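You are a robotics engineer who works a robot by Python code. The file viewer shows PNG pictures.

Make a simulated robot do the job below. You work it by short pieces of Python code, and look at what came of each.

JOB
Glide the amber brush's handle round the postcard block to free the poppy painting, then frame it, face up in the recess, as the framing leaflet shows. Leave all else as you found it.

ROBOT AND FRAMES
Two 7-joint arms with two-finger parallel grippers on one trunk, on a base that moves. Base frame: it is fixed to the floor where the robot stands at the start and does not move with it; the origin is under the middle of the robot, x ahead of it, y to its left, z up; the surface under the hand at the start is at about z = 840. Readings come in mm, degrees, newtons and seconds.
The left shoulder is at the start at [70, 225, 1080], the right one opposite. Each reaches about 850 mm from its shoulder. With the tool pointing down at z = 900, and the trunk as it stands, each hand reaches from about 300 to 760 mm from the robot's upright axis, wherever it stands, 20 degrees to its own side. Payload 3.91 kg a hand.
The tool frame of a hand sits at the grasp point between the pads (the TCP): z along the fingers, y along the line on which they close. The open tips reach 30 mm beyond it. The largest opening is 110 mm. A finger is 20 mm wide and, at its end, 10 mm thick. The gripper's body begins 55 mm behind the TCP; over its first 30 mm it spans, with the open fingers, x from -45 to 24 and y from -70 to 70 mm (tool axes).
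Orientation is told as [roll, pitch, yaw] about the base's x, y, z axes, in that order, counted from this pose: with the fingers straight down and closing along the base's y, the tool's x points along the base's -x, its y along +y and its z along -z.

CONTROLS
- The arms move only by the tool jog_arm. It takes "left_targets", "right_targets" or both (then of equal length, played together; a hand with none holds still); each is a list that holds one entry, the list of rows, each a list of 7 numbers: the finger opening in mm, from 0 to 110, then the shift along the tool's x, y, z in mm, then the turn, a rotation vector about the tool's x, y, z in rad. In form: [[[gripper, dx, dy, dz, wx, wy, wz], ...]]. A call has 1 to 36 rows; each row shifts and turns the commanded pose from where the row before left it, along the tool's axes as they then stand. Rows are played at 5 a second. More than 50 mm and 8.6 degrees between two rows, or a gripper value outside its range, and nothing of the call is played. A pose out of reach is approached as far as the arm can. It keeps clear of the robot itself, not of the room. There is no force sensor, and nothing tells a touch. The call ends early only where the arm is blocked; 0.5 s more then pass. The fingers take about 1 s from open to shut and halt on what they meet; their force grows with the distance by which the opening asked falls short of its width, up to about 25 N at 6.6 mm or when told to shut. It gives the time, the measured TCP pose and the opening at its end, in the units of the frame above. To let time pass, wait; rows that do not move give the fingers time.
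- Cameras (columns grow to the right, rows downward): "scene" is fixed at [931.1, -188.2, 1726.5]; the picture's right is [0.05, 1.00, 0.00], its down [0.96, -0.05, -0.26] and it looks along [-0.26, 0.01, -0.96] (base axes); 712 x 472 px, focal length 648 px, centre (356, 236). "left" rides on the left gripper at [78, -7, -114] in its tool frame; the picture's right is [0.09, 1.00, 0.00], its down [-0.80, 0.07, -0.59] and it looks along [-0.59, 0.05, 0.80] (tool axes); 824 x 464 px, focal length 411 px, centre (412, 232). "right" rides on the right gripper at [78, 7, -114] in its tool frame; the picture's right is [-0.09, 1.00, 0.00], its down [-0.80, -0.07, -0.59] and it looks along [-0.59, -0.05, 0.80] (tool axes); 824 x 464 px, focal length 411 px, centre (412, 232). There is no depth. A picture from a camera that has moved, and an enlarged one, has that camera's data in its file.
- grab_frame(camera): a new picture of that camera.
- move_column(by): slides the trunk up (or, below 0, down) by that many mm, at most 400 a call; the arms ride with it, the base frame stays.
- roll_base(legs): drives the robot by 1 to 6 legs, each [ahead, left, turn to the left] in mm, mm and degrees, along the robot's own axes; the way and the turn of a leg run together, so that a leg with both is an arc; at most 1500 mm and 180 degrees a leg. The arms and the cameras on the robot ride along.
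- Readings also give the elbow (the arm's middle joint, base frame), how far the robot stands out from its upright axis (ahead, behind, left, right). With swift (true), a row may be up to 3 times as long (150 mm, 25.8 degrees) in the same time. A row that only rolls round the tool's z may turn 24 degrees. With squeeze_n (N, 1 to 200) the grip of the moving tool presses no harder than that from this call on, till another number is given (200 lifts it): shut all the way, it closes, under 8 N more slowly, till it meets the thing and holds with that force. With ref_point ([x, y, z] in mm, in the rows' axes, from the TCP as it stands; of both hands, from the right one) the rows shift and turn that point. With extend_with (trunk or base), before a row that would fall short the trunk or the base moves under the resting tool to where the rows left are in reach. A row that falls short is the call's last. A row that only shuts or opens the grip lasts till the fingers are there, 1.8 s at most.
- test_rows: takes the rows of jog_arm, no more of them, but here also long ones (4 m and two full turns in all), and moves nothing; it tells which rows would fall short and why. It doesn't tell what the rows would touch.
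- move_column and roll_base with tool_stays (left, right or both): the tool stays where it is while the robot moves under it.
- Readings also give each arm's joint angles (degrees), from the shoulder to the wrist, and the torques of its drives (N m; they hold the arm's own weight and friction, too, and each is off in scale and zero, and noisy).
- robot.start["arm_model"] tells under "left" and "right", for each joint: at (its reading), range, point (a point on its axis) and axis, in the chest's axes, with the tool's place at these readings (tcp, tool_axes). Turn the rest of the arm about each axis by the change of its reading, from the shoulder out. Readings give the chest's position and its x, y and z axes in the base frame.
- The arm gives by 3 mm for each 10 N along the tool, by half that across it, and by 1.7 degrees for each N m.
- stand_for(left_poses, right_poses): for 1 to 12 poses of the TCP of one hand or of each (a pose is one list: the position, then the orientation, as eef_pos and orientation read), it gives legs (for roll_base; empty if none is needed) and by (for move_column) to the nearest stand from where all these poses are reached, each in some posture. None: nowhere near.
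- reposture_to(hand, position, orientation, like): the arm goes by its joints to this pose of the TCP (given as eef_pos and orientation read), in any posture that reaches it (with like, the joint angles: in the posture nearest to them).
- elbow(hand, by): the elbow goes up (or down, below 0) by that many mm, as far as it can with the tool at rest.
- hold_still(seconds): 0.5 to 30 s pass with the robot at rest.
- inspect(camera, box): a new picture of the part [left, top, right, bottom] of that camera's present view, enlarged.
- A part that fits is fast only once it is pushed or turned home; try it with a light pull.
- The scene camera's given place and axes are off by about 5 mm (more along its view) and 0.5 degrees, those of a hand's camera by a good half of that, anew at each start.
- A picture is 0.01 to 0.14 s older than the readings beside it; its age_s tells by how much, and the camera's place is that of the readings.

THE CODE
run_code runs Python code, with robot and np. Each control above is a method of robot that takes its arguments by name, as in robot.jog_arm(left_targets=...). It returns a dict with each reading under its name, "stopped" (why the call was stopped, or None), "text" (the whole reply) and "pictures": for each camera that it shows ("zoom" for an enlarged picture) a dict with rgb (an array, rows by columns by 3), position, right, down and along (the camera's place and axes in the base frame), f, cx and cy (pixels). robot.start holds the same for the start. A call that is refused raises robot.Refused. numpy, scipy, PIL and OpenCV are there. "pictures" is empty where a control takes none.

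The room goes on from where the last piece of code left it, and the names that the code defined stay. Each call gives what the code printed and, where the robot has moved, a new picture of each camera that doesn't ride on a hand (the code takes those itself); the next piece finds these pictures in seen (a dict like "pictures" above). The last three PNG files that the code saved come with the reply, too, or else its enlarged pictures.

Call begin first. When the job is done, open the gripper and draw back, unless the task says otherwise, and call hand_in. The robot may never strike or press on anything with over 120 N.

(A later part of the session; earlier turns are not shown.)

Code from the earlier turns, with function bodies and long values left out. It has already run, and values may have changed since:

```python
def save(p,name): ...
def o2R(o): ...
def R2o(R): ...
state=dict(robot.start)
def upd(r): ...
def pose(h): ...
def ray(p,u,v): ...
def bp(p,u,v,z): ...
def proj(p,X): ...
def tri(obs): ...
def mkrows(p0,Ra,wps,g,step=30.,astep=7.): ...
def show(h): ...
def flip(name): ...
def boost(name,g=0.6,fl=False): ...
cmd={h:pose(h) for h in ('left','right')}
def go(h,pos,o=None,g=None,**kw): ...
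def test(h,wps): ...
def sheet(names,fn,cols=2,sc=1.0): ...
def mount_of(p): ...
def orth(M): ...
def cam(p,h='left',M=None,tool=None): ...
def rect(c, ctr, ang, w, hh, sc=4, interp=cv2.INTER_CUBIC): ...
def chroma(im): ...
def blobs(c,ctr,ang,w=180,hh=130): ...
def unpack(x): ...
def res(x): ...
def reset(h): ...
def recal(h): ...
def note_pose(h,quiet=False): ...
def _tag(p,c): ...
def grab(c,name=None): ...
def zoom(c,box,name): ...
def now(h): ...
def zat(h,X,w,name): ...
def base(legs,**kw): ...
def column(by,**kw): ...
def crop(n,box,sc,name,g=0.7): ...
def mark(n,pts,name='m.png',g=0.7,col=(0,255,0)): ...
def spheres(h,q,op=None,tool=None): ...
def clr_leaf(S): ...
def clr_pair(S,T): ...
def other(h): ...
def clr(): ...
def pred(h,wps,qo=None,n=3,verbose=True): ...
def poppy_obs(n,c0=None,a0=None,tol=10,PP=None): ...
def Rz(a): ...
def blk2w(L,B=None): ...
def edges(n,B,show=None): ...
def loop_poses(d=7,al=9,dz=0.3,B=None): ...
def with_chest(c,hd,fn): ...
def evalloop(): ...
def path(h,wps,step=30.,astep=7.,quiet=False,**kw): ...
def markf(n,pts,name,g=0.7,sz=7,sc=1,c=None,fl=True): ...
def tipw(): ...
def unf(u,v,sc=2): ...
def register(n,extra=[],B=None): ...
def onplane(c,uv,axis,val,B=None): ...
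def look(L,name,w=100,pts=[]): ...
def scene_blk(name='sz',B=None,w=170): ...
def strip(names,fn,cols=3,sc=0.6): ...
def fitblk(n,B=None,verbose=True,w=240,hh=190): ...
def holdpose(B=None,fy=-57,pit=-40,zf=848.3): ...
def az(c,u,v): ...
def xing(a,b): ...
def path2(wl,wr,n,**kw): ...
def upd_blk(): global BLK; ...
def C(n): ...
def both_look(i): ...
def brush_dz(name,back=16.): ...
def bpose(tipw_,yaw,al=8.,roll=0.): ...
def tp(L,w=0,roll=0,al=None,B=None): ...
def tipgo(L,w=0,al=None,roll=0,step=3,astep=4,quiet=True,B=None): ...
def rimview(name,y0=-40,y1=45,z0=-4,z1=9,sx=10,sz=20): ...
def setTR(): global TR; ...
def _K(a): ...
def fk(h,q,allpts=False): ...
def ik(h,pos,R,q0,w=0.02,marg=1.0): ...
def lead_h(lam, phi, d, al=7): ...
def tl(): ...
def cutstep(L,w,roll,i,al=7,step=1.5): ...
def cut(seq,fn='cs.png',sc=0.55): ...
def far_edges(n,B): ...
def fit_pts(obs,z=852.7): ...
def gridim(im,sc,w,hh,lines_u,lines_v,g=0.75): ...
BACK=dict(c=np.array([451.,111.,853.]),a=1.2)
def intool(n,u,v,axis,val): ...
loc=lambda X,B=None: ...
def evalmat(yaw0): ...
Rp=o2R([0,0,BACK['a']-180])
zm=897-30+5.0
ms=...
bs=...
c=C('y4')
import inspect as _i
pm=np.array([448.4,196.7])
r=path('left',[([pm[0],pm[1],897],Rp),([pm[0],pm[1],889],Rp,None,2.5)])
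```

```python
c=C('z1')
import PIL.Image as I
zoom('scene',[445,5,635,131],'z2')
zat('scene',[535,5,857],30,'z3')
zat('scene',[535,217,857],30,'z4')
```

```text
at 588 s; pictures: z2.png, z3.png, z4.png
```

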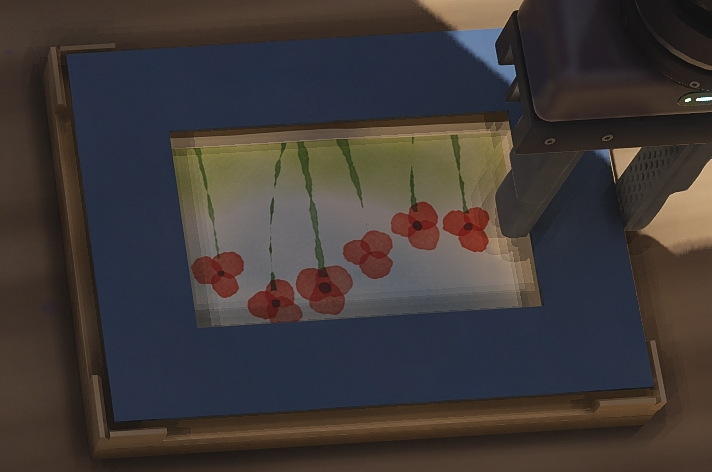

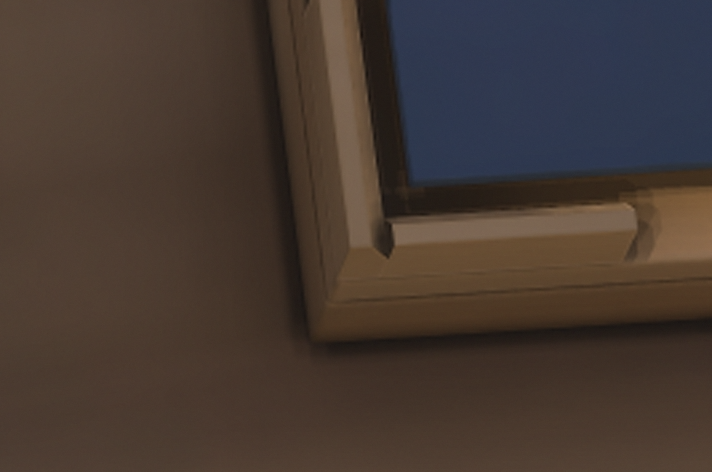

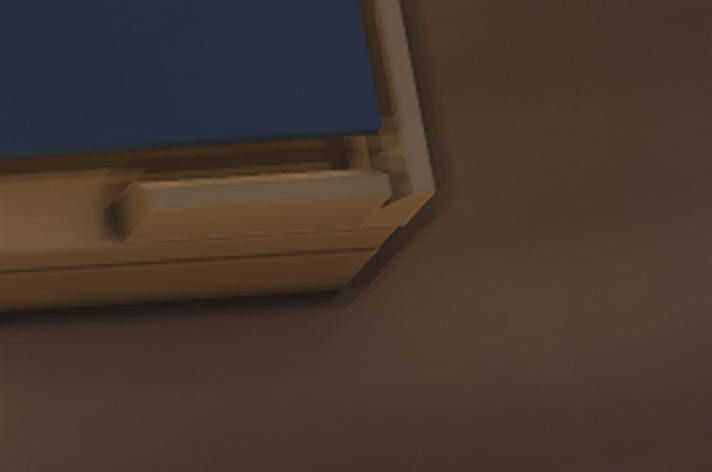

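```python
r=path('left',[([449.2,196.3,887.5],Rp),([449.2,196.3,885.0],Rp,None,1.5)])
print(r['ok'], state['left_eef_pos'], state['left_orientation'], state['left_opening'])
zoom('scene',[445,5,635,131],'z2')
grab('left','l1')
```

```text
left [450.4, 196.8, 885.2] [0.0, 0.2, -178.8] err [1.2 0.5 0.2] [ 0.  -0.2  0. ] open 36.2 J [85, 104, -108, 131, -71, -14, -64]
True [450.4, 196.8, 885.2] [0.0, 0.2, -178.8] 36.2
at 589 s; pictures: scene, z2.png, l1.png
```

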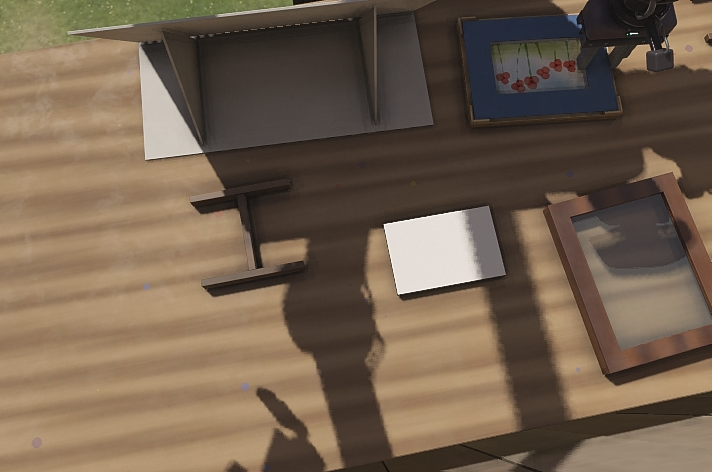

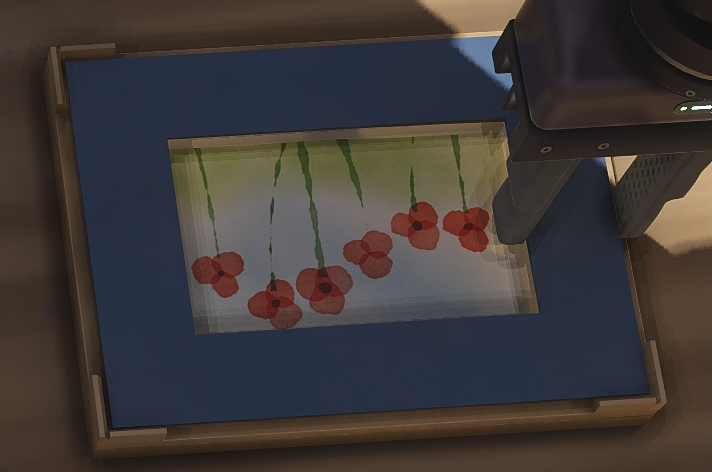

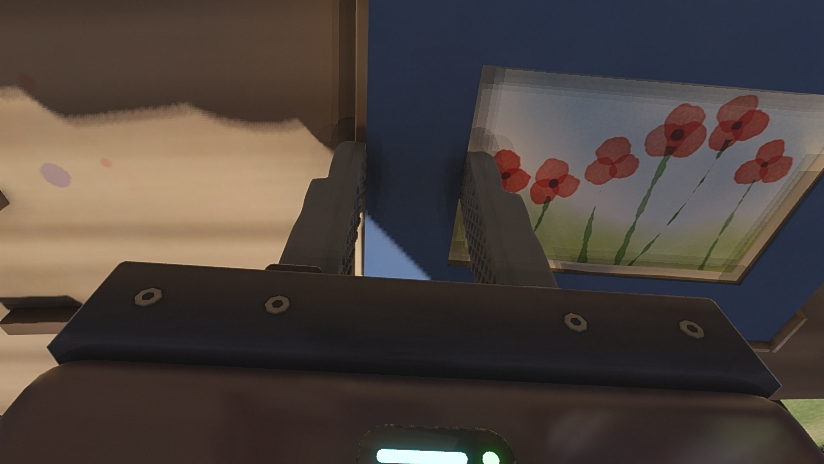

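```python
r=path('left',[([448.4,196.3,883.9],Rp,None,1.0)])
print(r['ok'], state['left_eef_pos'], state['left_orientation'], state['left_opening'])
p=cmd['left'][0].copy()
r=path('left',[(p,Rp,46)])
robot.hold_still(seconds=0.8)
zoom('scene',[445,5,635,131],'z2')
grab('left','l1')
```

```text
left [448.4, 196.8, 885.3] [-0.1, 0.2, -178.8] err [0.  0.5 1.4] [ 0.1 -0.2  0. ] open 36.2 J [85, 104, -108, 131, -70, -15, -64]
True [448.4, 196.8, 885.3] [-0.1, 0.2, -178.8] 36.2
left [448.3, 197.0, 885.3] [0.2, 0.1, -178.7] err [-0.1  0.7  1.4] [-0.2 -0.1  0.1] open 46.0 J [85, 104, -108, 131, -71, -14, -64]
at 591 s; pictures: scene, z2.png, l1.png
```

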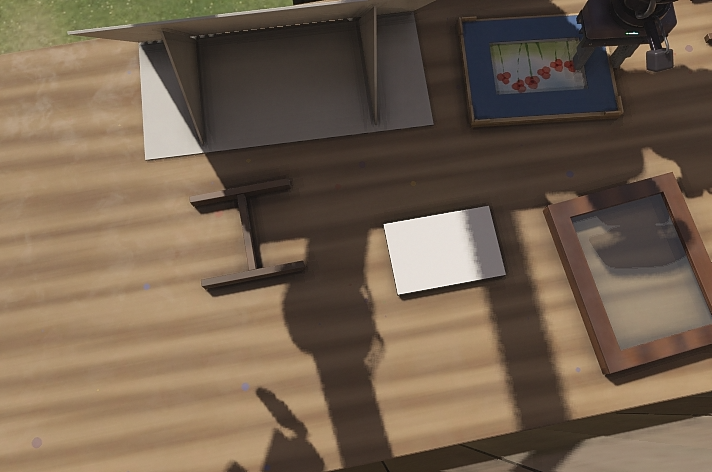

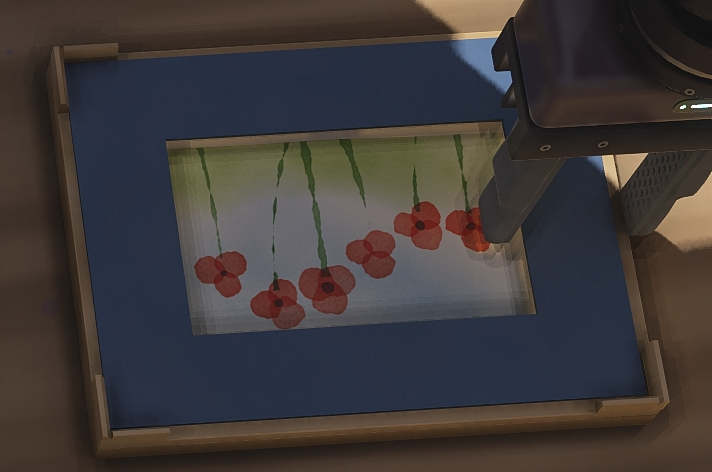

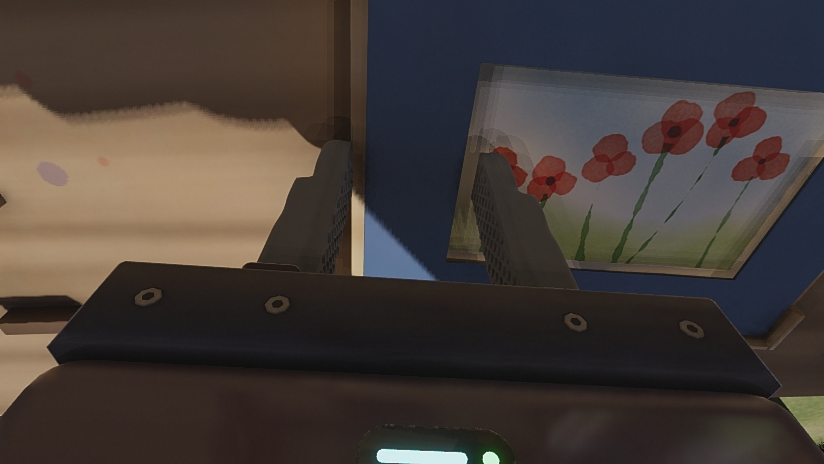

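```python
r=path('left',[([448.4,196.3,900],Rp,None,4),([448.4,196.3,1000],Rp,None,25)])
zoom('scene',[445,5,635,131],'z2')
grab('left','l1')
```

```text
left [448.1, 197.4, 998.4] [0.2, 0.2, -178.7] err [-0.3  1.1 -1.6] [-0.2 -0.2  0.1] open 46.2 J [64, 111, -64, 140, -84, 7, -56]
at 594 s; pictures: scene, z2.png, l1.png
```

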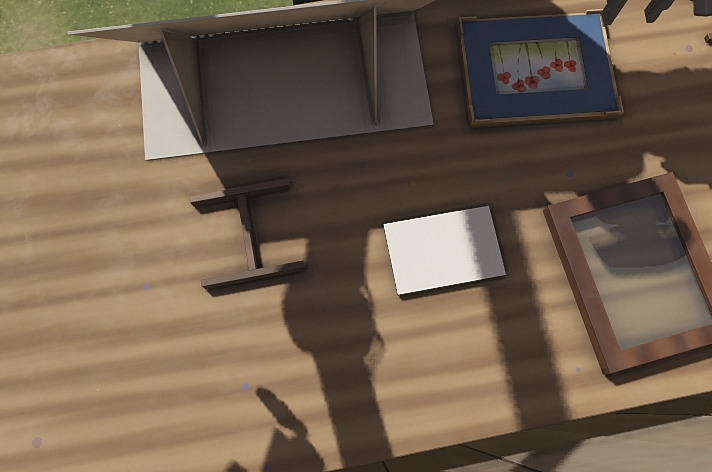

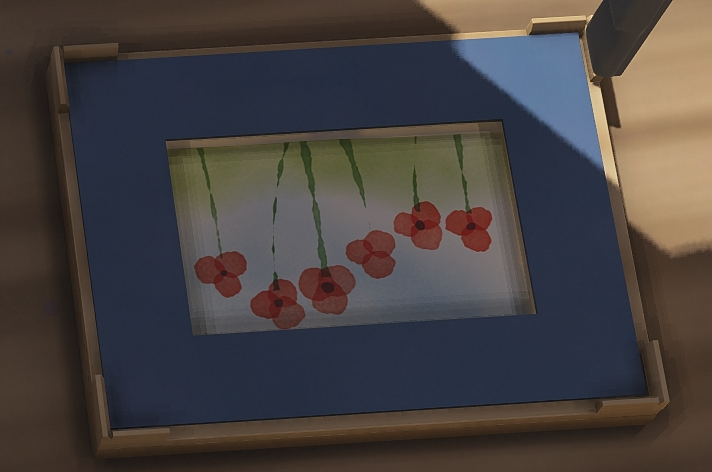

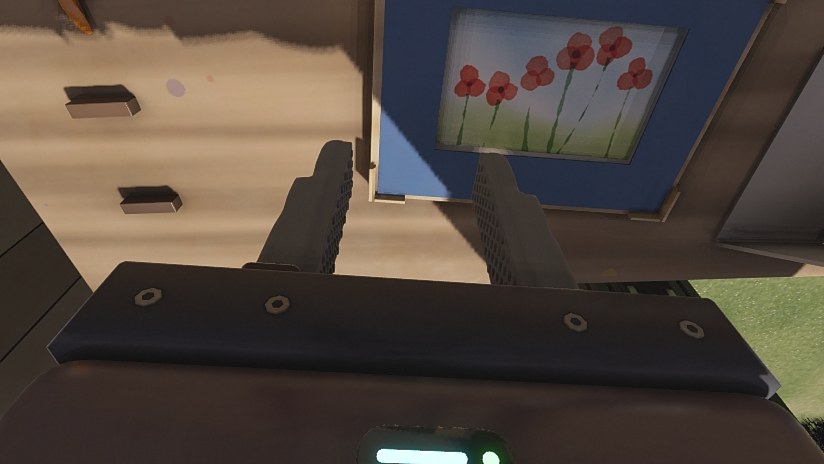

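```python
zoom('scene',[525,160,712,284],'f1')
zoom('scene',[540,275,712,389],'f2')
wps=[([520,200,1060],o2R([0,0,-178.8])),([700,210,1060],o2R([0,0,-90])),([700,210,1060],o2R([0,0,0]))]
print(pred('left',wps))
```

```text
[ 520.  200. 1060.] [   0.    0. -179.] err 0.0 [16, 110, -10, 128, -83, 20, -54] leaf (172, 25) pair (330, (0, 0))
[ 700.  210. 1060.] [  0.   0. -90.] err 0.0 [-41, 133, 27, 89, -68, 32, 30] leaf (205, 25) pair (330, (0, 0))
[ 700.  210. 1060.] [0. 0. 0.] err 0.0 [-47, 128, 39, 86, -77, 26, 116] leaf (215, 0) pair (330, (0, 0))
[-46.70873223 127.92361851  38.90087172  86.33721556 -77.27904595
  25.80075938 116.01307599]
at 594 s; pictures: f1.png, f2.png
```

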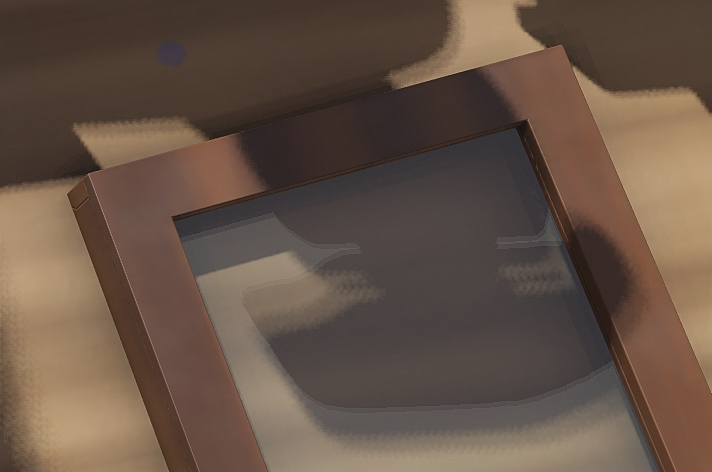

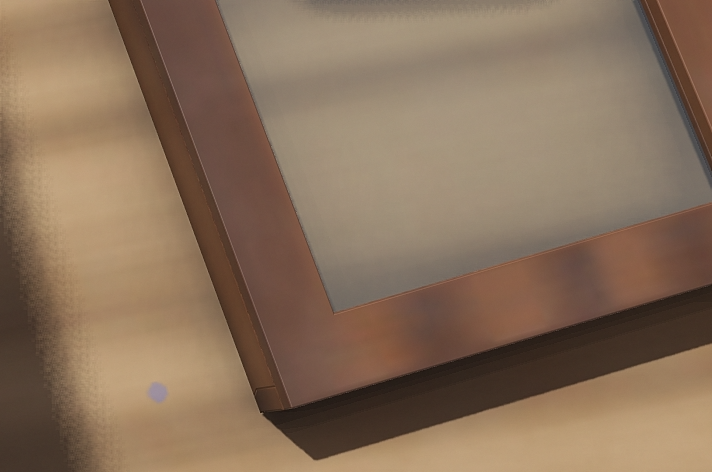

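```python
for n,u,v in [('f1',89,174),('f1',562,45),('f1',172,217),('f1',527,120),('f2',288,409),('f2',334,312)]:
    print(n,u,v,bp(C(n),u,v,865).round(1))
print(bp(C('f1'),68,195,840).round(1), bp(C('f2'),260,411,840).round(1))
r=path('left',[([520,200,1060],o2R([0,0,-178.8]),110),([700,210,1060],o2R([0,0,-90])),([720,210,1060],o2R([0,0,10]))],step=45,astep=8)
grab('left','fa')
```

```text
f1 89 174 [670.1  95.7 865. ]
f1 562 45 [629.1 275.7 865. ]
f1 172 217 [687.8 123.5 865. ]
f1 527 120 [657.4 257.8 865. ]
f2 288 409 [899.9 145.7 865. ]
f2 334 312 [871.  164.6 865. ]
[670.2  95.  840. ] [899.1 146.3 840. ]
left [720.5, 208.8, 1058.4] [-0.4, 0.1, 10.0] err [ 0.5 -1.2 -1.6] [-0.4  0.   0. ] open 110.1 J [-45, 134, 32, 83, -72, 32, 127]
at 600 s; pictures: scene, fa.png
```

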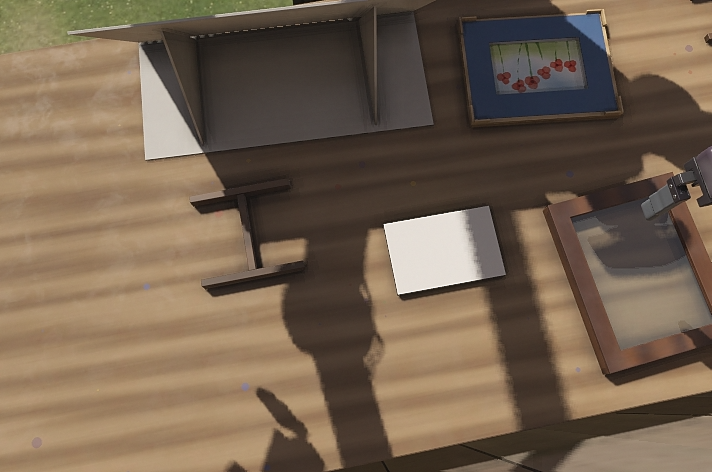

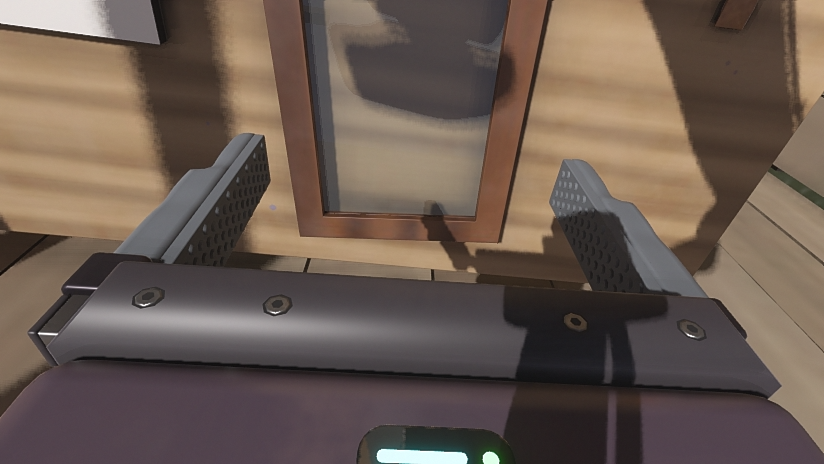

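```python
zoom('left',[290,170,427,247],'fb')
zoom('left',[420,170,557,247],'fc')
zat('scene',[690,262,862],25,'fd')
```

```text
at 600 s; pictures: fb.png, fc.png, fd.png
```

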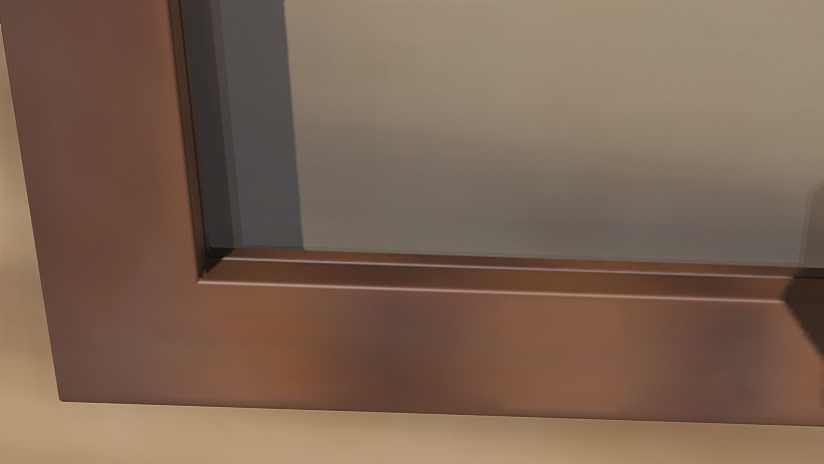

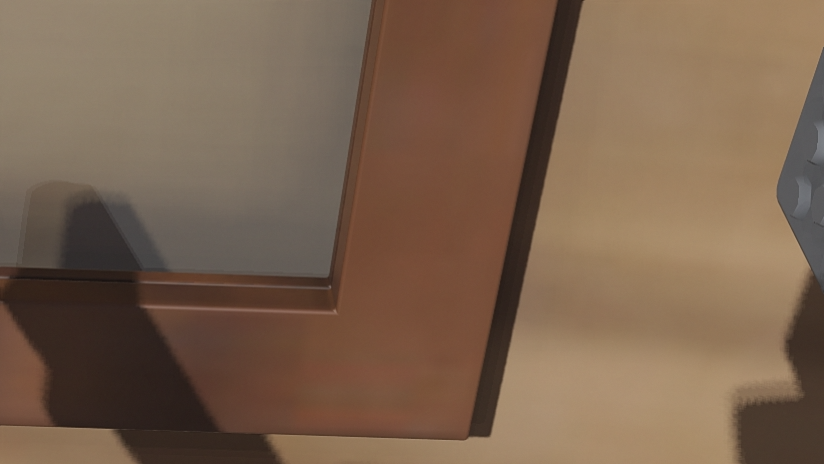

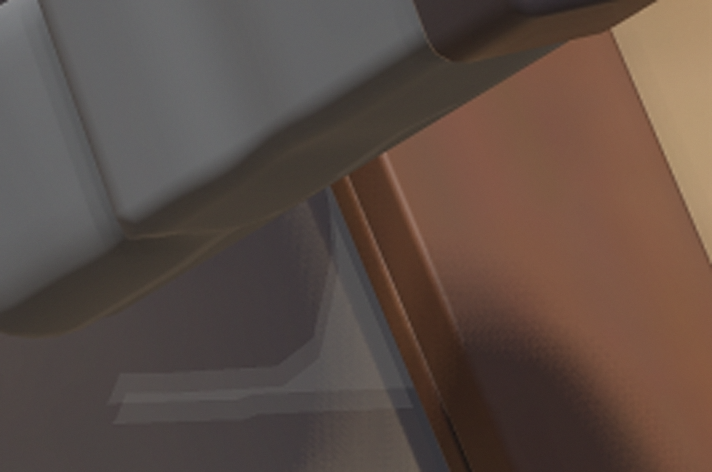

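```python
for n,u,v in [('fb',60,401),('fb',199,281),('fc',337,313),('fc',467,439)]:
    print(n,u,v,bp(C(n),u,v,865).round(1))
X=bp(C('fb'),199,281,865); X2=bp(C('fc'),337,313,865)
for d in [0,4,6,7,8,9,10,12,25]:
    print(d, np.round(proj(C('fb'),X-[0,0,d]),1), np.round(proj(C('fc'),X2-[0,0,d]),1))
```

```text
fb 60 401 [899.9 147.3 865. ]
fb 199 281 [871.6 165.4 865. ]
fc 337 313 [841.7 301.2 865. ]
fc 467 439 [859.4 329.4 865. ]
0 [199. 281.] [337. 313.]
4 [203.7 266.1] [333.8 297.9]
6 [205.9 258.7] [332.2 290.5]
7 [207.1 255. ] [331.4 286.8]
8 [208.2 251.4] [330.7 283.1]
9 [209.4 247.8] [329.9 279.4]
10 [210.5 244.1] [329.1 275.8]
12 [212.7 237. ] [327.6 268.5]
25 [226.8 191.7] [317.9 222.7]
at 600 s; pictures: none, as the robot has not moved
```

```python
pts=np.array([[670.1,95.7],[629.1,275.7],[899.9,146.5],[859.4,329.4]])
ctr=pts.mean(0); d=(pts[2]-pts[0]+pts[3]-pts[1])/2; e=(pts[1]-pts[0]+pts[3]-pts[2])/2
print(ctr, np.linalg.norm(d), np.linalg.norm(e), np.degrees(np.arctan2(d[1],d[0])), np.degrees(np.arctan2(e[1],e[0]))-90)
print(state['chest position'], state['robot x, y, heading'], state['trunk travel left (down, up)'])
def fw(c,a,l):
    a=np.radians(a); return np.array([c[0]+l[0]*np.cos(a)-l[1]*np.sin(a), c[1]+l[0]*np.sin(a)+l[1]*np.cos(a)])
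a0=12.6
W=[([720,210,1060],o2R([0,0,-80]))]
W+=[([*fw(ctr,a0,[0,81]),z],o2R([0,0,a0-180])) for z in (1000,889.5,925)]
for t in (0.33,0.66,1):
    c=ctr+(np.array([451,112])-ctr)*t; a=a0+(91.2-a0)*t
    W.append(([*fw(c,a,[0,81]),925],o2R([0,0,a-180])))
W.append(([*fw([451,112],91.2,[0,81]),889.5],o2R([0,0,91.2-180])))
pred('left',W)
ch=np.array(state['chest position'],float)
for dx,dy in [(-70,80),(-70,130)]:
    print(dx,dy); with_chest(ch+[dx,dy,0],-0.5,lambda: pred('left',W))
```

```text
[764.625 211.825] 235.90901847958241 185.96952707365793 12.796192219269418 12.657464429792327
[194.4, -189.6, 1240.8] [191.9, -194.3, -0.5] [-737.0, 203.0]
[ 720.  210. 1060.] [  0.   0. -80.] err 0.0 [-39, 143, 16, 86, -55, 41, 46] leaf (214, 0) pair (330, (0, 0))
[ 747.  291. 1000.] [   0.    0. -167.] err 0.0 [-51, 146, 4, 71, -36, 47, -41] leaf (211, 1) pair (330, (0, 0))
[747. 291. 890.] [   0.    0. -167.] err 5.3 [-65, 146, 2, 69, -20, 40, -31] leaf (199, 2) pair (330, (0, 0))
[747. 291. 925.] [   0.    0. -167.] err 0.0 [-61, 146, 3, 69, -26, 43, -35] leaf (199, 2) pair (330, (0, 0))
[611. 242. 925.] [   0.    0. -141.] err 0.0 [-36, 133, -4, 106, -36, 21, -11] leaf (211, 1) pair (330, (0, 0))
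[485. 181. 925.] [   0.    0. -116.] err 0.0 [-15, 128, -21, 134, -38, 4, 19] leaf (165, 18) pair (330, (0, 0))
[370. 110. 925.] [  0.   0. -89.] err 42.0 [103, 104, -123, 143, -83, -9, 40] leaf (134, 18) pair (330, (0, 0))
[370. 110. 890.] [  0.   0. -89.] err 24.0 [119, 111, -145, 143, -83, -23, 37] leaf (122, 18) pair (330, (0, 0))
-70 80
[ 720.  210. 1060.] [  0.   0. -80.] err 1.4 [-65, 146, 56, 63, -82, 27, 35] leaf (269, 31) pair (330, (0, 0))
[ 747.  291. 1000.] [   0.    0. -167.] err 13.2 [-65, 146, 34, 59, -59, 37, -51] leaf (286, 2) pair (330, (0, 0))
[747. 291. 890.] [   0.    0. -167.] err 40.9 [-65, 146, 16, 72, -27, 30, -30] leaf (287, 2) pair (330, (0, 0))
[747. 291. 925.] [   0.    0. -167.] err 27.6 [-65, 146, 21, 68, -36, 34, -35] leaf (287, 2) pair (330, (0, 0))
[611. 242. 925.] [   0.    0. -141.] err 0.0 [-55, 134, 26, 97, -50, 20, -7] leaf (237, 17) pair (330, (0, 0))
[485. 181. 925.] [   0.    0. -116.] err 0.0 [-47, 122, 26, 126, -58, 3, 31] leaf (162, 18) pair (330, (0, 0))
[370. 110. 925.] [  0.   0. -89.] err 18.5 [-65, 120, 45, 143, -68, -6, 78] leaf (109, 18) pair (330, (0, 0))
[370. 110. 890.] [  0.   0. -89.] err 4.3 [-65, 125, 35, 143, -57, -16, 77] leaf (109, 18) pair (330, (0, 0))
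-70 130
[ 720.  210. 1060.] [  0.   0. -80.] err 9.2 [-65, 146, 60, 70, -80, 24, 44] leaf (268, 31) pair (330, (0, 0))
[ 747.  291. 1000.] [   0.    0. -167.] err 15.6 [-65, 146, 40, 64, -62, 32, -46] leaf (314, 21) pair (330, (0, 0))
[747. 291. 890.] [   0.    0. -167.] err 43.6 [-65, 146, 22, 76, -31, 26, -28] leaf (313, 17) pair (330, (0, 0))
[747. 291. 925.] [   0.    0. -167.] err 30.6 [-65, 146, 27, 73, -40, 30, -33] leaf (314, 17) pair (330, (0, 0))
[611. 242. 925.] [   0.    0. -141.] err 0.0 [-59, 137, 33, 99, -53, 17, -1] leaf (242, 17) pair (330, (0, 0))
[485. 181. 925.] [   0.    0. -116.] err 0.0 [-55, 128, 36, 128, -58, 2, 41] leaf (161, 18) pair (330, (0, 0))
[370. 110. 925.] [  0.   0. -89.] err 15.0 [-65, 139, 47, 143, -60, -4, 95] leaf (109, 18) pair (327, (17, 0))
[370. 110. 890.] [  0.   0. -89.] err 1.1 [-65, 145, 37, 143, -50, -14, 95] leaf (110, 18) pair (329, (17, 0))
at 600 s; pictures: none, as the robot has not moved
```

```python
a0=12.7; FR=dict(c=ctr.copy(),a=a0)
W=[([720,210,1060],o2R([0,0,-80]))]
W+=[([*fw(ctr,a0,[0,-81]),z],o2R([0,0,a0-180])) for z in (1000,889.5,925)]
for t in (0.33,0.66,1):
    c=ctr+(np.array([451,112])-ctr)*t; a=a0+(91.2-a0)*t
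    W.append(([*fw(c,a,[0,-81]),925],o2R([0,0,a-180])))
W.append(([*fw([451,112],91.2,[0,-81]),889.5],o2R([0,0,91.2-180])))
pred('left',W)
for dx,dy,dz in [(0,70,0),(0,70,-60),(0,130,-60)]:
    print(dx,dy,dz); with_chest(ch+[dx,dy,dz],-0.5,lambda: pred('left',W))
```

```text
[ 720.  210. 1060.] [  0.   0. -80.] err 0.0 [-39, 143, 16, 86, -55, 41, 46] leaf (214, 0) pair (330, (0, 0))
[ 782.  133. 1000.] [   0.    0. -167.] err 0.2 [-65, 146, 45, 69, -68, 30, -44] leaf (198, 2) pair (330, (0, 0))
[782. 133. 890.] [   0.    0. -167.] err 27.6 [-65, 146, 26, 81, -36, 25, -27] leaf (198, 2) pair (330, (0, 0))
[782. 133. 925.] [   0.    0. -167.] err 15.0 [-65, 146, 32, 77, -46, 28, -32] leaf (198, 2) pair (330, (0, 0))
[712. 116. 925.] [   0.    0. -141.] err 0.0 [-63, 140, 36, 91, -54, 20, -4] leaf (196, 17) pair (330, (0, 0))
[631. 111. 925.] [   0.    0. -115.] err 0.0 [-58, 127, 37, 110, -59, 9, 25] leaf (151, 17) pair (330, (0, 0))
[532. 114. 925.] [  0.   0. -89.] err 0.0 [-50, 109, 33, 129, -68, -2, 53] leaf (107, 18) pair (330, (0, 0))
[532. 114. 890.] [  0.   0. -89.] err 0.0 [-57, 112, 32, 126, -61, -6, 52] leaf (107, 18) pair (330, (0, 0))
0 70 0
[ 720.  210. 1060.] [  0.   0. -80.] err 0.0 [-40, 146, 23, 92, -56, 38, 56] leaf (243, 0) pair (330, (0, 0))
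[ 782.  133. 1000.] [   0.    0. -167.] err 13.2 [-65, 146, 51, 78, -66, 24, -33] leaf (238, 1) pair (330, (0, 0))
[782. 133. 890.] [   0.    0. -167.] err 42.4 [-65, 146, 32, 87, -37, 19, -22] leaf (234, 17) pair (330, (0, 0))
[782. 133. 925.] [   0.    0. -167.] err 29.4 [-65, 146, 37, 85, -46, 22, -25] leaf (237, 17) pair (330, (0, 0))
[712. 116. 925.] [   0.    0. -141.] err 1.8 [-65, 146, 41, 93, -54, 19, 6] leaf (198, 17) pair (330, (0, 0))
[631. 111. 925.] [   0.    0. -115.] err 0.0 [-63, 136, 44, 112, -59, 9, 37] leaf (154, 17) pair (330, (0, 0))
[532. 114. 925.] [  0.   0. -89.] err 0.0 [-60, 124, 42, 132, -63, -1, 70] leaf (103, 18) pair (330, (0, 0))
[532. 114. 890.] [  0.   0. -89.] err 0.0 [-65, 126, 40, 129, -58, -6, 68] leaf (103, 18) pair (330, (0, 0))
0 70 -60
[ 720.  210. 1060.] [  0.   0. -80.] err 0.0 [-36, 146, 27, 88, -66, 43, 49] leaf (219, 0) pair (330, (0, 0))
[ 782.  133. 1000.] [   0.    0. -167.] err 9.0 [-65, 146, 61, 73, -80, 23, -40] leaf (213, 1) pair (330, (0, 0))
[782. 133. 890.] [   0.    0. -167.] err 22.6 [-65, 146, 42, 83, -53, 23, -28] leaf (213, 1) pair (330, (0, 0))
[782. 133. 925.] [   0.    0. -167.] err 15.4 [-65, 146, 48, 80, -62, 24, -32] leaf (213, 1) pair (330, (0, 0))
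[712. 116. 925.] [   0.    0. -141.] err 0.0 [-64, 141, 53, 93, -69, 19, 1] leaf (198, 17) pair (330, (0, 0))
[631. 111. 925.] [   0.    0. -115.] err 0.0 [-62, 130, 56, 113, -72, 12, 35] leaf (150, 17) pair (330, (0, 0))
[532. 114. 925.] [  0.   0. -89.] err 0.0 [-59, 118, 57, 135, -77, 7, 71] leaf (102, 18) pair (330, (0, 0))
[532. 114. 890.] [  0.   0. -89.] err 0.0 [-64, 119, 54, 133, -72, 0, 70] leaf (102, 18) pair (330, (0, 0))
0 130 -60
[ 720.  210. 1060.] [  0.   0. -80.] err 0.0 [-42, 146, 41, 89, -73, 38, 55] leaf (257, 0) pair (330, (0, 0))
[ 782.  133. 1000.] [   0.    0. -167.] err 24.8 [-65, 146, 65, 81, -75, 21, -30] leaf (256, 1) pair (330, (0, 0))
[782. 133. 890.] [   0.    0. -167.] err 39.9 [-65, 146, 46, 89, -50, 19, -21] leaf (242, 17) pair (330, (0, 0))
[782. 133. 925.] [   0.    0. -167.] err 32.2 [-65, 146, 52, 86, -59, 20, -24] leaf (243, 17) pair (330, (0, 0))
[712. 116. 925.] [   0.    0. -141.] err 8.2 [-65, 146, 55, 96, -66, 18, 9] leaf (198, 17) pair (330, (0, 0))
[631. 111. 925.] [   0.    0. -115.] err 0.0 [-64, 140, 60, 113, -70, 13, 44] leaf (151, 17) pair (330, (0, 0))
[532. 114. 925.] [  0.   0. -89.] err 0.0 [-63, 131, 62, 134, -73, 8, 84] leaf (100, 18) pair (330, (0, 0))
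[532. 114. 890.] [  0.   0. -89.] err 0.0 [-65, 133, 56, 132, -67, 2, 83] leaf (100, 18) pair (330, (0, 0))
at 600 s; pictures: none, as the robot has not moved
```

```python
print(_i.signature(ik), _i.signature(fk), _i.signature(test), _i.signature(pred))
print([ (j['range']) for j in robot.start['arm_model']['left']['joints']] if 'joints' in robot.start['arm_model']['left'] else robot.start['arm_model']['left'])
for dx,dy,dz in [(25,0,-60),(25,0,-130),(25,-50,-100)]:
    print(dx,dy,dz); with_chest(ch+[dx,dy,dz],-0.5,lambda: pred('left',W))
```

```text
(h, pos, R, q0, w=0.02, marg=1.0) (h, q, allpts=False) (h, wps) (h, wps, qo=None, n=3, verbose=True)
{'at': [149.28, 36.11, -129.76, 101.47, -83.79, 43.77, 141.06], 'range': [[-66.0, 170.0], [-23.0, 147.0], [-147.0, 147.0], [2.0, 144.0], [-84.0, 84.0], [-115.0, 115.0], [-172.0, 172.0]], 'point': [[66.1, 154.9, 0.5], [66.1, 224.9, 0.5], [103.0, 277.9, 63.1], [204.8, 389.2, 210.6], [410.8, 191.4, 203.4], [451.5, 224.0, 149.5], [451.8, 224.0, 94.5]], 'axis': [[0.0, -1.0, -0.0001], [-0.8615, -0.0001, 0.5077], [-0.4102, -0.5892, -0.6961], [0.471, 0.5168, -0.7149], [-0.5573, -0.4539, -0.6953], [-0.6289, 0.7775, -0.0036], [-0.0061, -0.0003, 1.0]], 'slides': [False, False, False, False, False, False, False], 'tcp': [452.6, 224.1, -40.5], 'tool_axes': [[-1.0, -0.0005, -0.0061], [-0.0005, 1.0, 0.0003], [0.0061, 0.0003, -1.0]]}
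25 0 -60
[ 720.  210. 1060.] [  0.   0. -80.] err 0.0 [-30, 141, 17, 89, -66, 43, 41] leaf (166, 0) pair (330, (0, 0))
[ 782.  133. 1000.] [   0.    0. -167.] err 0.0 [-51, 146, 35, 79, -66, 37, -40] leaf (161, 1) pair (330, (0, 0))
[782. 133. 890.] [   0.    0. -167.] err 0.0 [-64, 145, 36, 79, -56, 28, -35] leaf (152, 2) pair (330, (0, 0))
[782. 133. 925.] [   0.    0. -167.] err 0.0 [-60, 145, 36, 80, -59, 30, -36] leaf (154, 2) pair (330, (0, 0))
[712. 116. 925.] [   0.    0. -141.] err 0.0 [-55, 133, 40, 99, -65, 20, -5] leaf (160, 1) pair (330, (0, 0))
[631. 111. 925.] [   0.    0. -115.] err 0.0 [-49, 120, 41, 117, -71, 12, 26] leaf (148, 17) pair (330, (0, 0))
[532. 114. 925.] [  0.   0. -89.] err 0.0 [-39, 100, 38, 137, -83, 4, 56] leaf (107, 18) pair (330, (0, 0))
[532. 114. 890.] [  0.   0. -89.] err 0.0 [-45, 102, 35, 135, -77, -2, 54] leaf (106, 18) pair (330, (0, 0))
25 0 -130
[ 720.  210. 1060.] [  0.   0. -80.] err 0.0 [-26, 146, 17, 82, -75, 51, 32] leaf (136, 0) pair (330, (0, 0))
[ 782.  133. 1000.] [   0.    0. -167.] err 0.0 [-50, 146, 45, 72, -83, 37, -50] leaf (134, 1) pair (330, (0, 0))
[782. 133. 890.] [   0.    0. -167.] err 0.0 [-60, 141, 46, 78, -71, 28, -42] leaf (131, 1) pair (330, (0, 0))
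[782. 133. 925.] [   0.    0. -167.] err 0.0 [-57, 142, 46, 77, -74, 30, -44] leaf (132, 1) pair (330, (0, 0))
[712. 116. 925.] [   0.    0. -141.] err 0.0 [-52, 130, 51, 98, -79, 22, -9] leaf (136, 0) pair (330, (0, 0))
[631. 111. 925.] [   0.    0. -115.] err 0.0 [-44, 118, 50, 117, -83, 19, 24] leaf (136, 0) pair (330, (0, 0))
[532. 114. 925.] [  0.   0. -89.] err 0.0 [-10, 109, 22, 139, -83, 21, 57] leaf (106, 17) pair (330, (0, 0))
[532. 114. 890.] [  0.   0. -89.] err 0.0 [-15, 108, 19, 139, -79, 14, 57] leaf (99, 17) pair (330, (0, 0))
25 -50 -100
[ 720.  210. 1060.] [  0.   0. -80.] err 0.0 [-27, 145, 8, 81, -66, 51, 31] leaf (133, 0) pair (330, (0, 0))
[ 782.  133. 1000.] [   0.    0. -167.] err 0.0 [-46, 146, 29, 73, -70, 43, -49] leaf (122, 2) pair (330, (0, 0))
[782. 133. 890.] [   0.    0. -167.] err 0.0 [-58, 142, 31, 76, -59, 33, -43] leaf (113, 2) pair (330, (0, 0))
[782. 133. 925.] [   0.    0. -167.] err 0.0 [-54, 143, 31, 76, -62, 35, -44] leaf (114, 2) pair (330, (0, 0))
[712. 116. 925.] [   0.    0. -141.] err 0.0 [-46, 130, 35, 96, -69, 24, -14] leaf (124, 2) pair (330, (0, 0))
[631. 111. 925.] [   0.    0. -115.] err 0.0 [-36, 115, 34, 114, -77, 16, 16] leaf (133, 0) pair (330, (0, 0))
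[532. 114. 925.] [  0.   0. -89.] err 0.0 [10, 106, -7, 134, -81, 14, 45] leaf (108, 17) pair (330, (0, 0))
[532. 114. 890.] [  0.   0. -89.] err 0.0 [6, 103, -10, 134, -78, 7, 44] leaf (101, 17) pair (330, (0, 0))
at 600 s; pictures: none, as the robot has not moved
```

```python
print(clr())
print(cmd['right'][0],R2o(cmd['right'][1]), state['right_elbow'], state['right_joint angles'])
Wr=[(cmd['right'][0]+[0,0,70],cmd['right'][1])]
pred('right',Wr)
with_chest(ch+[23,0,-70],-0.5,lambda: pred('right',[(cmd['right'][0]+[23,0,0],cmd['right'][1])]))
print(state['stands out'])
```

```text
clear: leaf L (214, 0) R (169, 32) pair (330, (0, 0))
None
[ 727.5 -546.5 1219.8] [ 0.1 -9.9 70.1] [409.4, -585.4, 1439.5] [146.4, 36.2, -145.5, 72.3, -83.8, 52.1, 39.0]
[ 728. -546. 1290.] [  0. -10.  70.] err 24.2 [153, 35, -146, 71, -83, 54, 40] leaf (182, 32) pair (330, (0, 0))
[ 750. -546. 1220.] [  0. -10.  70.] err 24.0 [152, 35, -146, 70, -83, 54, 40] leaf (174, 32) pair (330, (0, 0))
[609.0, 265.0, 512.0, 470.0]
at 600 s; pictures: none, as the robot has not moved
```

```python
r=path('left',[([700,200,1070],o2R([0,0,-80]),50)],step=45,astep=8)
base([[22,0,0]]); column(-70)
print(state['robot x, y, heading'], state['chest position']); clr()
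print(cmd['left'][0], state['left_eef_pos'])
Rf=o2R([0,0,a0-180]); gp=fw(ctr,a0,[0,-81])
W=[([*gp,z],Rf) for z in (1000,930,889.5)]
pred('left',W); print(test('left',W))
```

```text
left [699.1, 200.1, 1069.2] [-0.2, -0.1, -80.3] err [-0.9  0.1 -0.8] [-0.1  0.2 -0.3] open 62.1 J [-35, 137, 20, 92, -63, 36, 44]
base None [213.1, -191.2, -0.4] [723.8, 199.4, 1068.5] [752.2, -546.1, 1219.6]
col None [217.9, -190.6, 1170.0] [720.8, 200.3, 1000.1] [748.7, -544.7, 1152.0]
[213.0, -191.1, -0.4] [217.9, -190.6, 1170.0]
clear: leaf L (163, 0) R (165, 33) pair (330, (0, 0))
[ 720.8  200.3 1000.1] [720.8, 200.3, 1000.1]
[ 782.  133. 1000.] [   0.    0. -167.] err 0.0 [-51, 146, 37, 78, -69, 37, -42] leaf (157, 1) pair (330, (0, 0))
[782. 133. 930.] [   0.    0. -167.] err 0.0 [-59, 144, 38, 79, -62, 31, -38] leaf (153, 2) pair (330, (0, 0))
[782. 133. 890.] [   0.    0. -167.] err 0.0 [-63, 144, 38, 78, -59, 28, -37] leaf (148, 2) pair (330, (0, 0))
every row is in reach
{'stopped': None, 'text': 'every row is in reach', 'every row is in reach': '', 'pictures': {}}
at 606 s; pictures: scene
```

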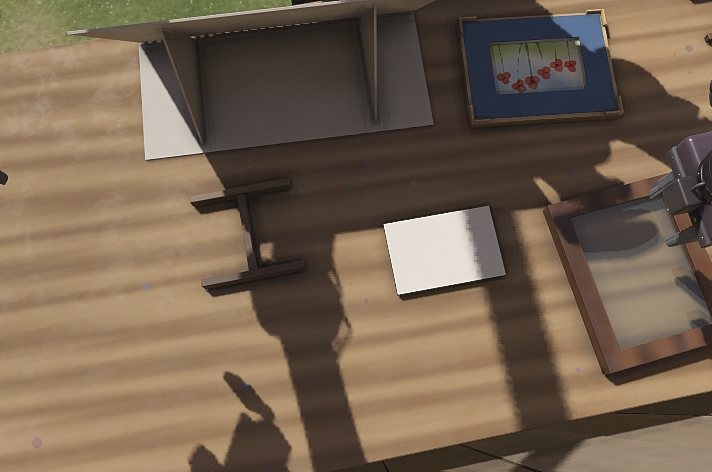

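```python
r=path('left',[([*gp,1000],Rf,44),([*gp,915],Rf,44,25)],step=35,astep=8)
grab('left','g0')
c=C('g0')
cor=[fw(ctr,a0,l) for l in [(-117.5,-92.5),(117.5,-92.5),(117.5,92.5),(-117.5,92.5),(-94,-69),(94,-69),(-94,69),(94,69),(0,-92.5),(0,-69)]]
for q in cor: print(np.round(proj(c,np.array([*q,865.])),1))
```

```text
left [783.2, 132.3, 914.8] [0.1, -0.1, -167.2] err [ 0.8 -0.5 -0.2] [-0.1  0.1  0.1] open 44.0 J [-59, 145, 35, 80, -59, 30, -36]
[416.3 330.8]
[ 498. -271.]
[-278.9 -370.2]
[ 96.1 312.6]
[378.2 300.9]
[ 400.4 -156.4]
[124.5 285.6]
[-106.4 -213.7]
[440.8 150.1]
[385.7 145.8]
at 610 s; pictures: scene, g0.png
```

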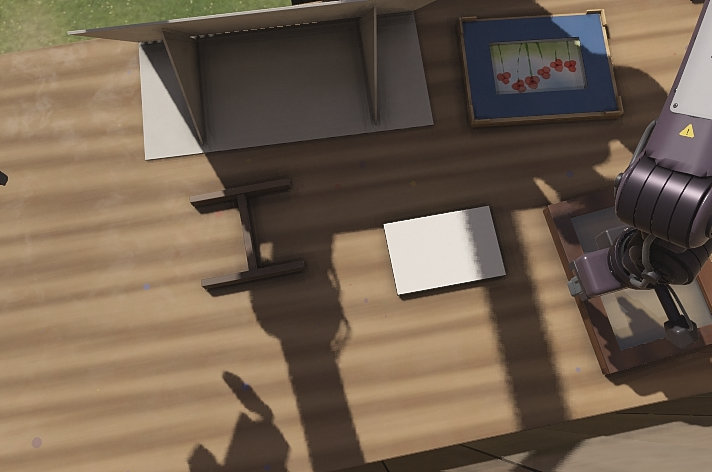

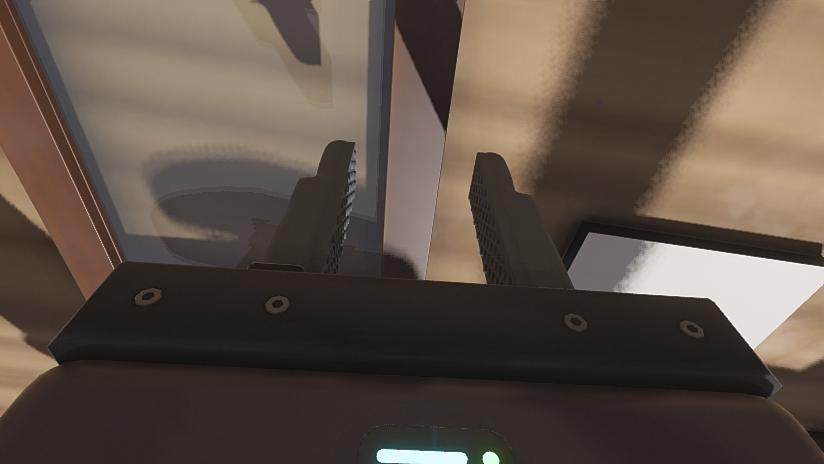

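```python
zoom('left',[250,0,460,118],'g1')
zoom('left',[0,120,210,238],'g2')
for v in (30,150,250):
    pass
for u,v in [(464.5,5),(443.5,150),(427,275),(395.5,5),(388.5,150),(383.5,240)]:
    X=bp(c,u,v,865); d=X[:2]-ctr; a=np.radians(a0)
    print(u,v,np.round([d@[np.cos(a),np.sin(a)], d@[-np.sin(a),np.cos(a)]],1))
```

```text
464.5 5 [ 54.9 -93.9]
443.5 150 [  0.1 -93.6]
427 275 [-72.1 -94.2]
395.5 5 [ 53. -70.]
388.5 150 [ -1.8 -70.3]
383.5 240 [-50.6 -70.2]
at 610 s; pictures: g1.png, g2.png
```

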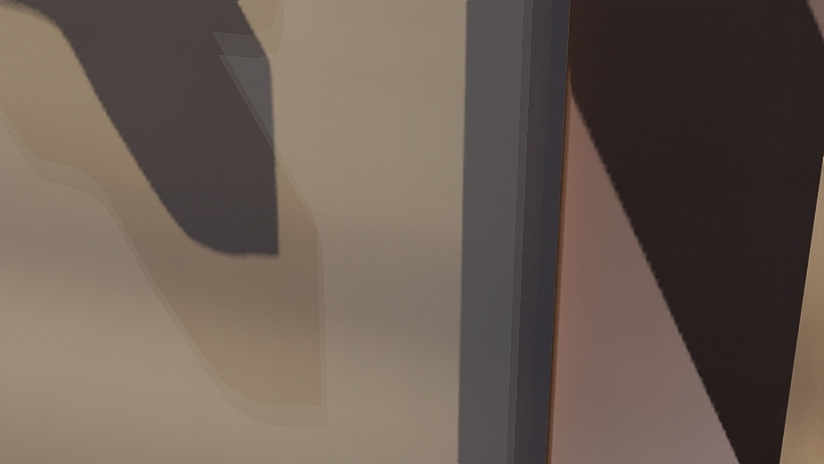

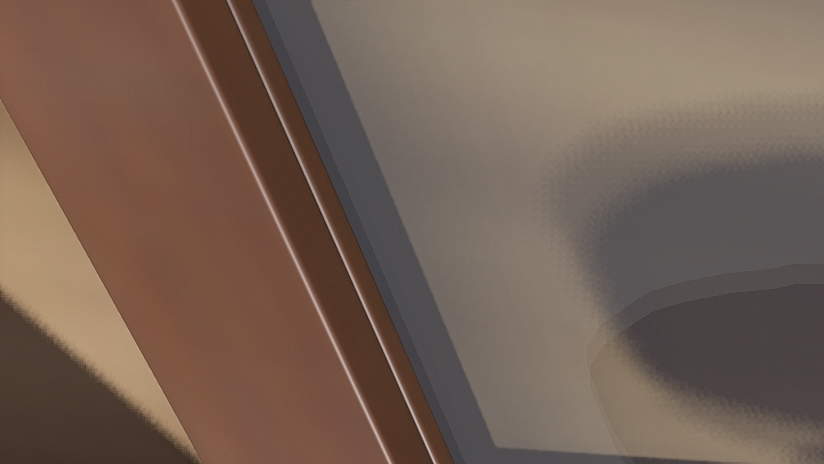

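```python
c1=C('g1'); T=bp(c1,279,256,840)
tcp=np.array(state['left_eef_pos']); Rm=o2R(state['left_orientation'])
for sx in (-1,1):
  for sy in (-1,1):
    F=tcp+Rm@np.array([sx*7.5,sy*22,30])
    out=[]
    for (u,v) in [(327,425),(322,405)]:
        zs=np.arange(841,880,0.1)
        e=[np.linalg.norm(np.array(proj(c1,T+(F-T)*(z-840)/(F[2]-840)))-[u,v]) for z in zs]
        out.append((round(zs[np.argmin(e)],1),round(min(e),1)))
    print(sx,sy,F.round(1),((T-F)/(F[2]-840)).round(2),out)
```

```text
-1 -1 [771.  152.  884.8] [ 0.56  0.61 -1.  ] [(np.float64(857.4), np.float64(6.3)), (np.float64(855.4), np.float64(4.9))]
-1 1 [780.7 109.1 884.9] [ 0.35  1.57 -1.  ] [(np.float64(849.2), np.float64(98.5)), (np.float64(848.2), np.float64(86.4))]
1 -1 [785.6 155.4 884.7] [ 0.24  0.54 -1.  ] [(np.float64(863.8), np.float64(27.7)), (np.float64(861.2), np.float64(23.8))]
1 1 [795.3 112.4 884.8] [ 0.02  1.5  -1.  ] [(np.float64(849.1), np.float64(121.8)), (np.float64(848.1), np.float64(107.0))]
at 610 s; pictures: none, as the robot has not moved
```

```python
gp=fw(ctr,a0,[0,-82])
r=path('left',[([*gp,900],Rf,34,8),([*gp,889.4],Rf,34,3)])
e=np.array(state['left_eef_pos'])-cmd['left'][0]
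print(e, state['left_joint torques'])
grab('left','g3')
```

```text
left [783.7, 132.3, 888.4] [0.2, 0.0, -167.2] err [ 1.   0.5 -1. ] [-0.2 -0.   0.1] open 38.0 J [-62, 145, 35, 79, -56, 29, -35]
[ 1.04761124  0.4688326  -1.        ] [17.5, 2.32, 5.92, -4.32, -0.04, 0.05, -0.16]
at 612 s; pictures: scene, g3.png
```

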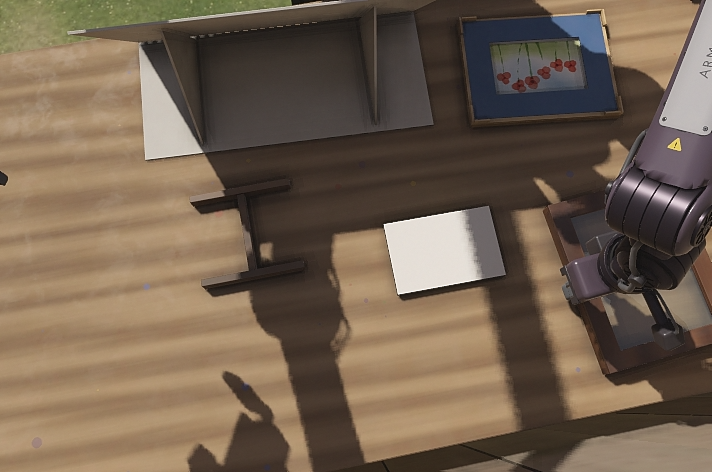

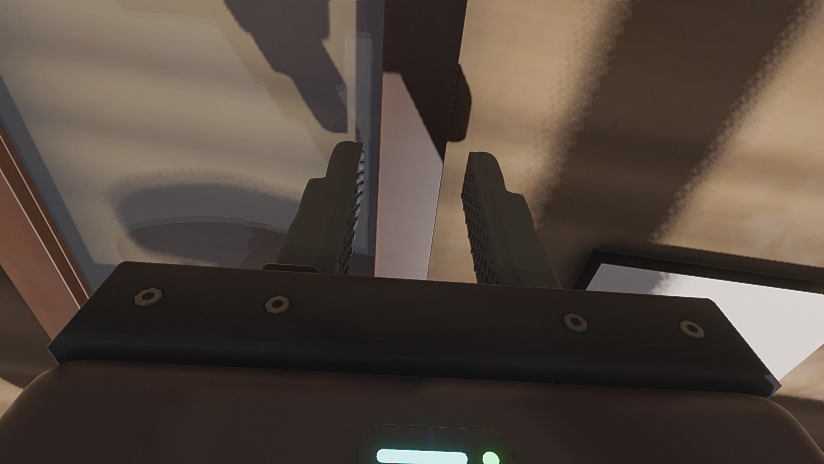

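```python
p=cmd['left'][0].copy()
r=path('left',[(p,Rf,0)],squeeze_n=200)
upd(robot.hold_still(seconds=0.8))
print(state['left_opening'], state['left_eef_pos'], state['left_joint torques'])
grab('left','h0'); grab('scene','hs0')
r=path('left',[(p+[0,0,7],Rf,0,1.5)])
upd(robot.hold_still(seconds=0.5))
print(state['left_opening'], state['left_eef_pos'], state['left_orientation'], state['left_joint torques'])
grab('left','h1')
```

```text
left [784.3, 132.4, 886.8] [0.1, 0.0, -167.1] err [ 1.6  0.6 -2.6] [-0.1 -0.   0.2] open 23.7 J [-62, 145, 35, 79, -56, 29, -35]
23.7 [784.3, 132.3, 886.8] [17.89, 2.34, 5.82, -3.82, 0.39, 0.09, -0.14]
left [784.3, 132.0, 894.6] [0.2, 0.0, -167.2] err [ 1.6  0.2 -1.8] [-0.2 -0.   0.1] open 23.7 J [-62, 144, 37, 79, -58, 28, -36]
23.7 [784.3, 131.9, 894.7] [0.2, 0.0, -167.2] [19.28, 2.19, 6.3, -4.2, -0.01, -0.11, -0.12]
at 615 s; pictures: scene, h0.png, hs0.png, h1.png
```

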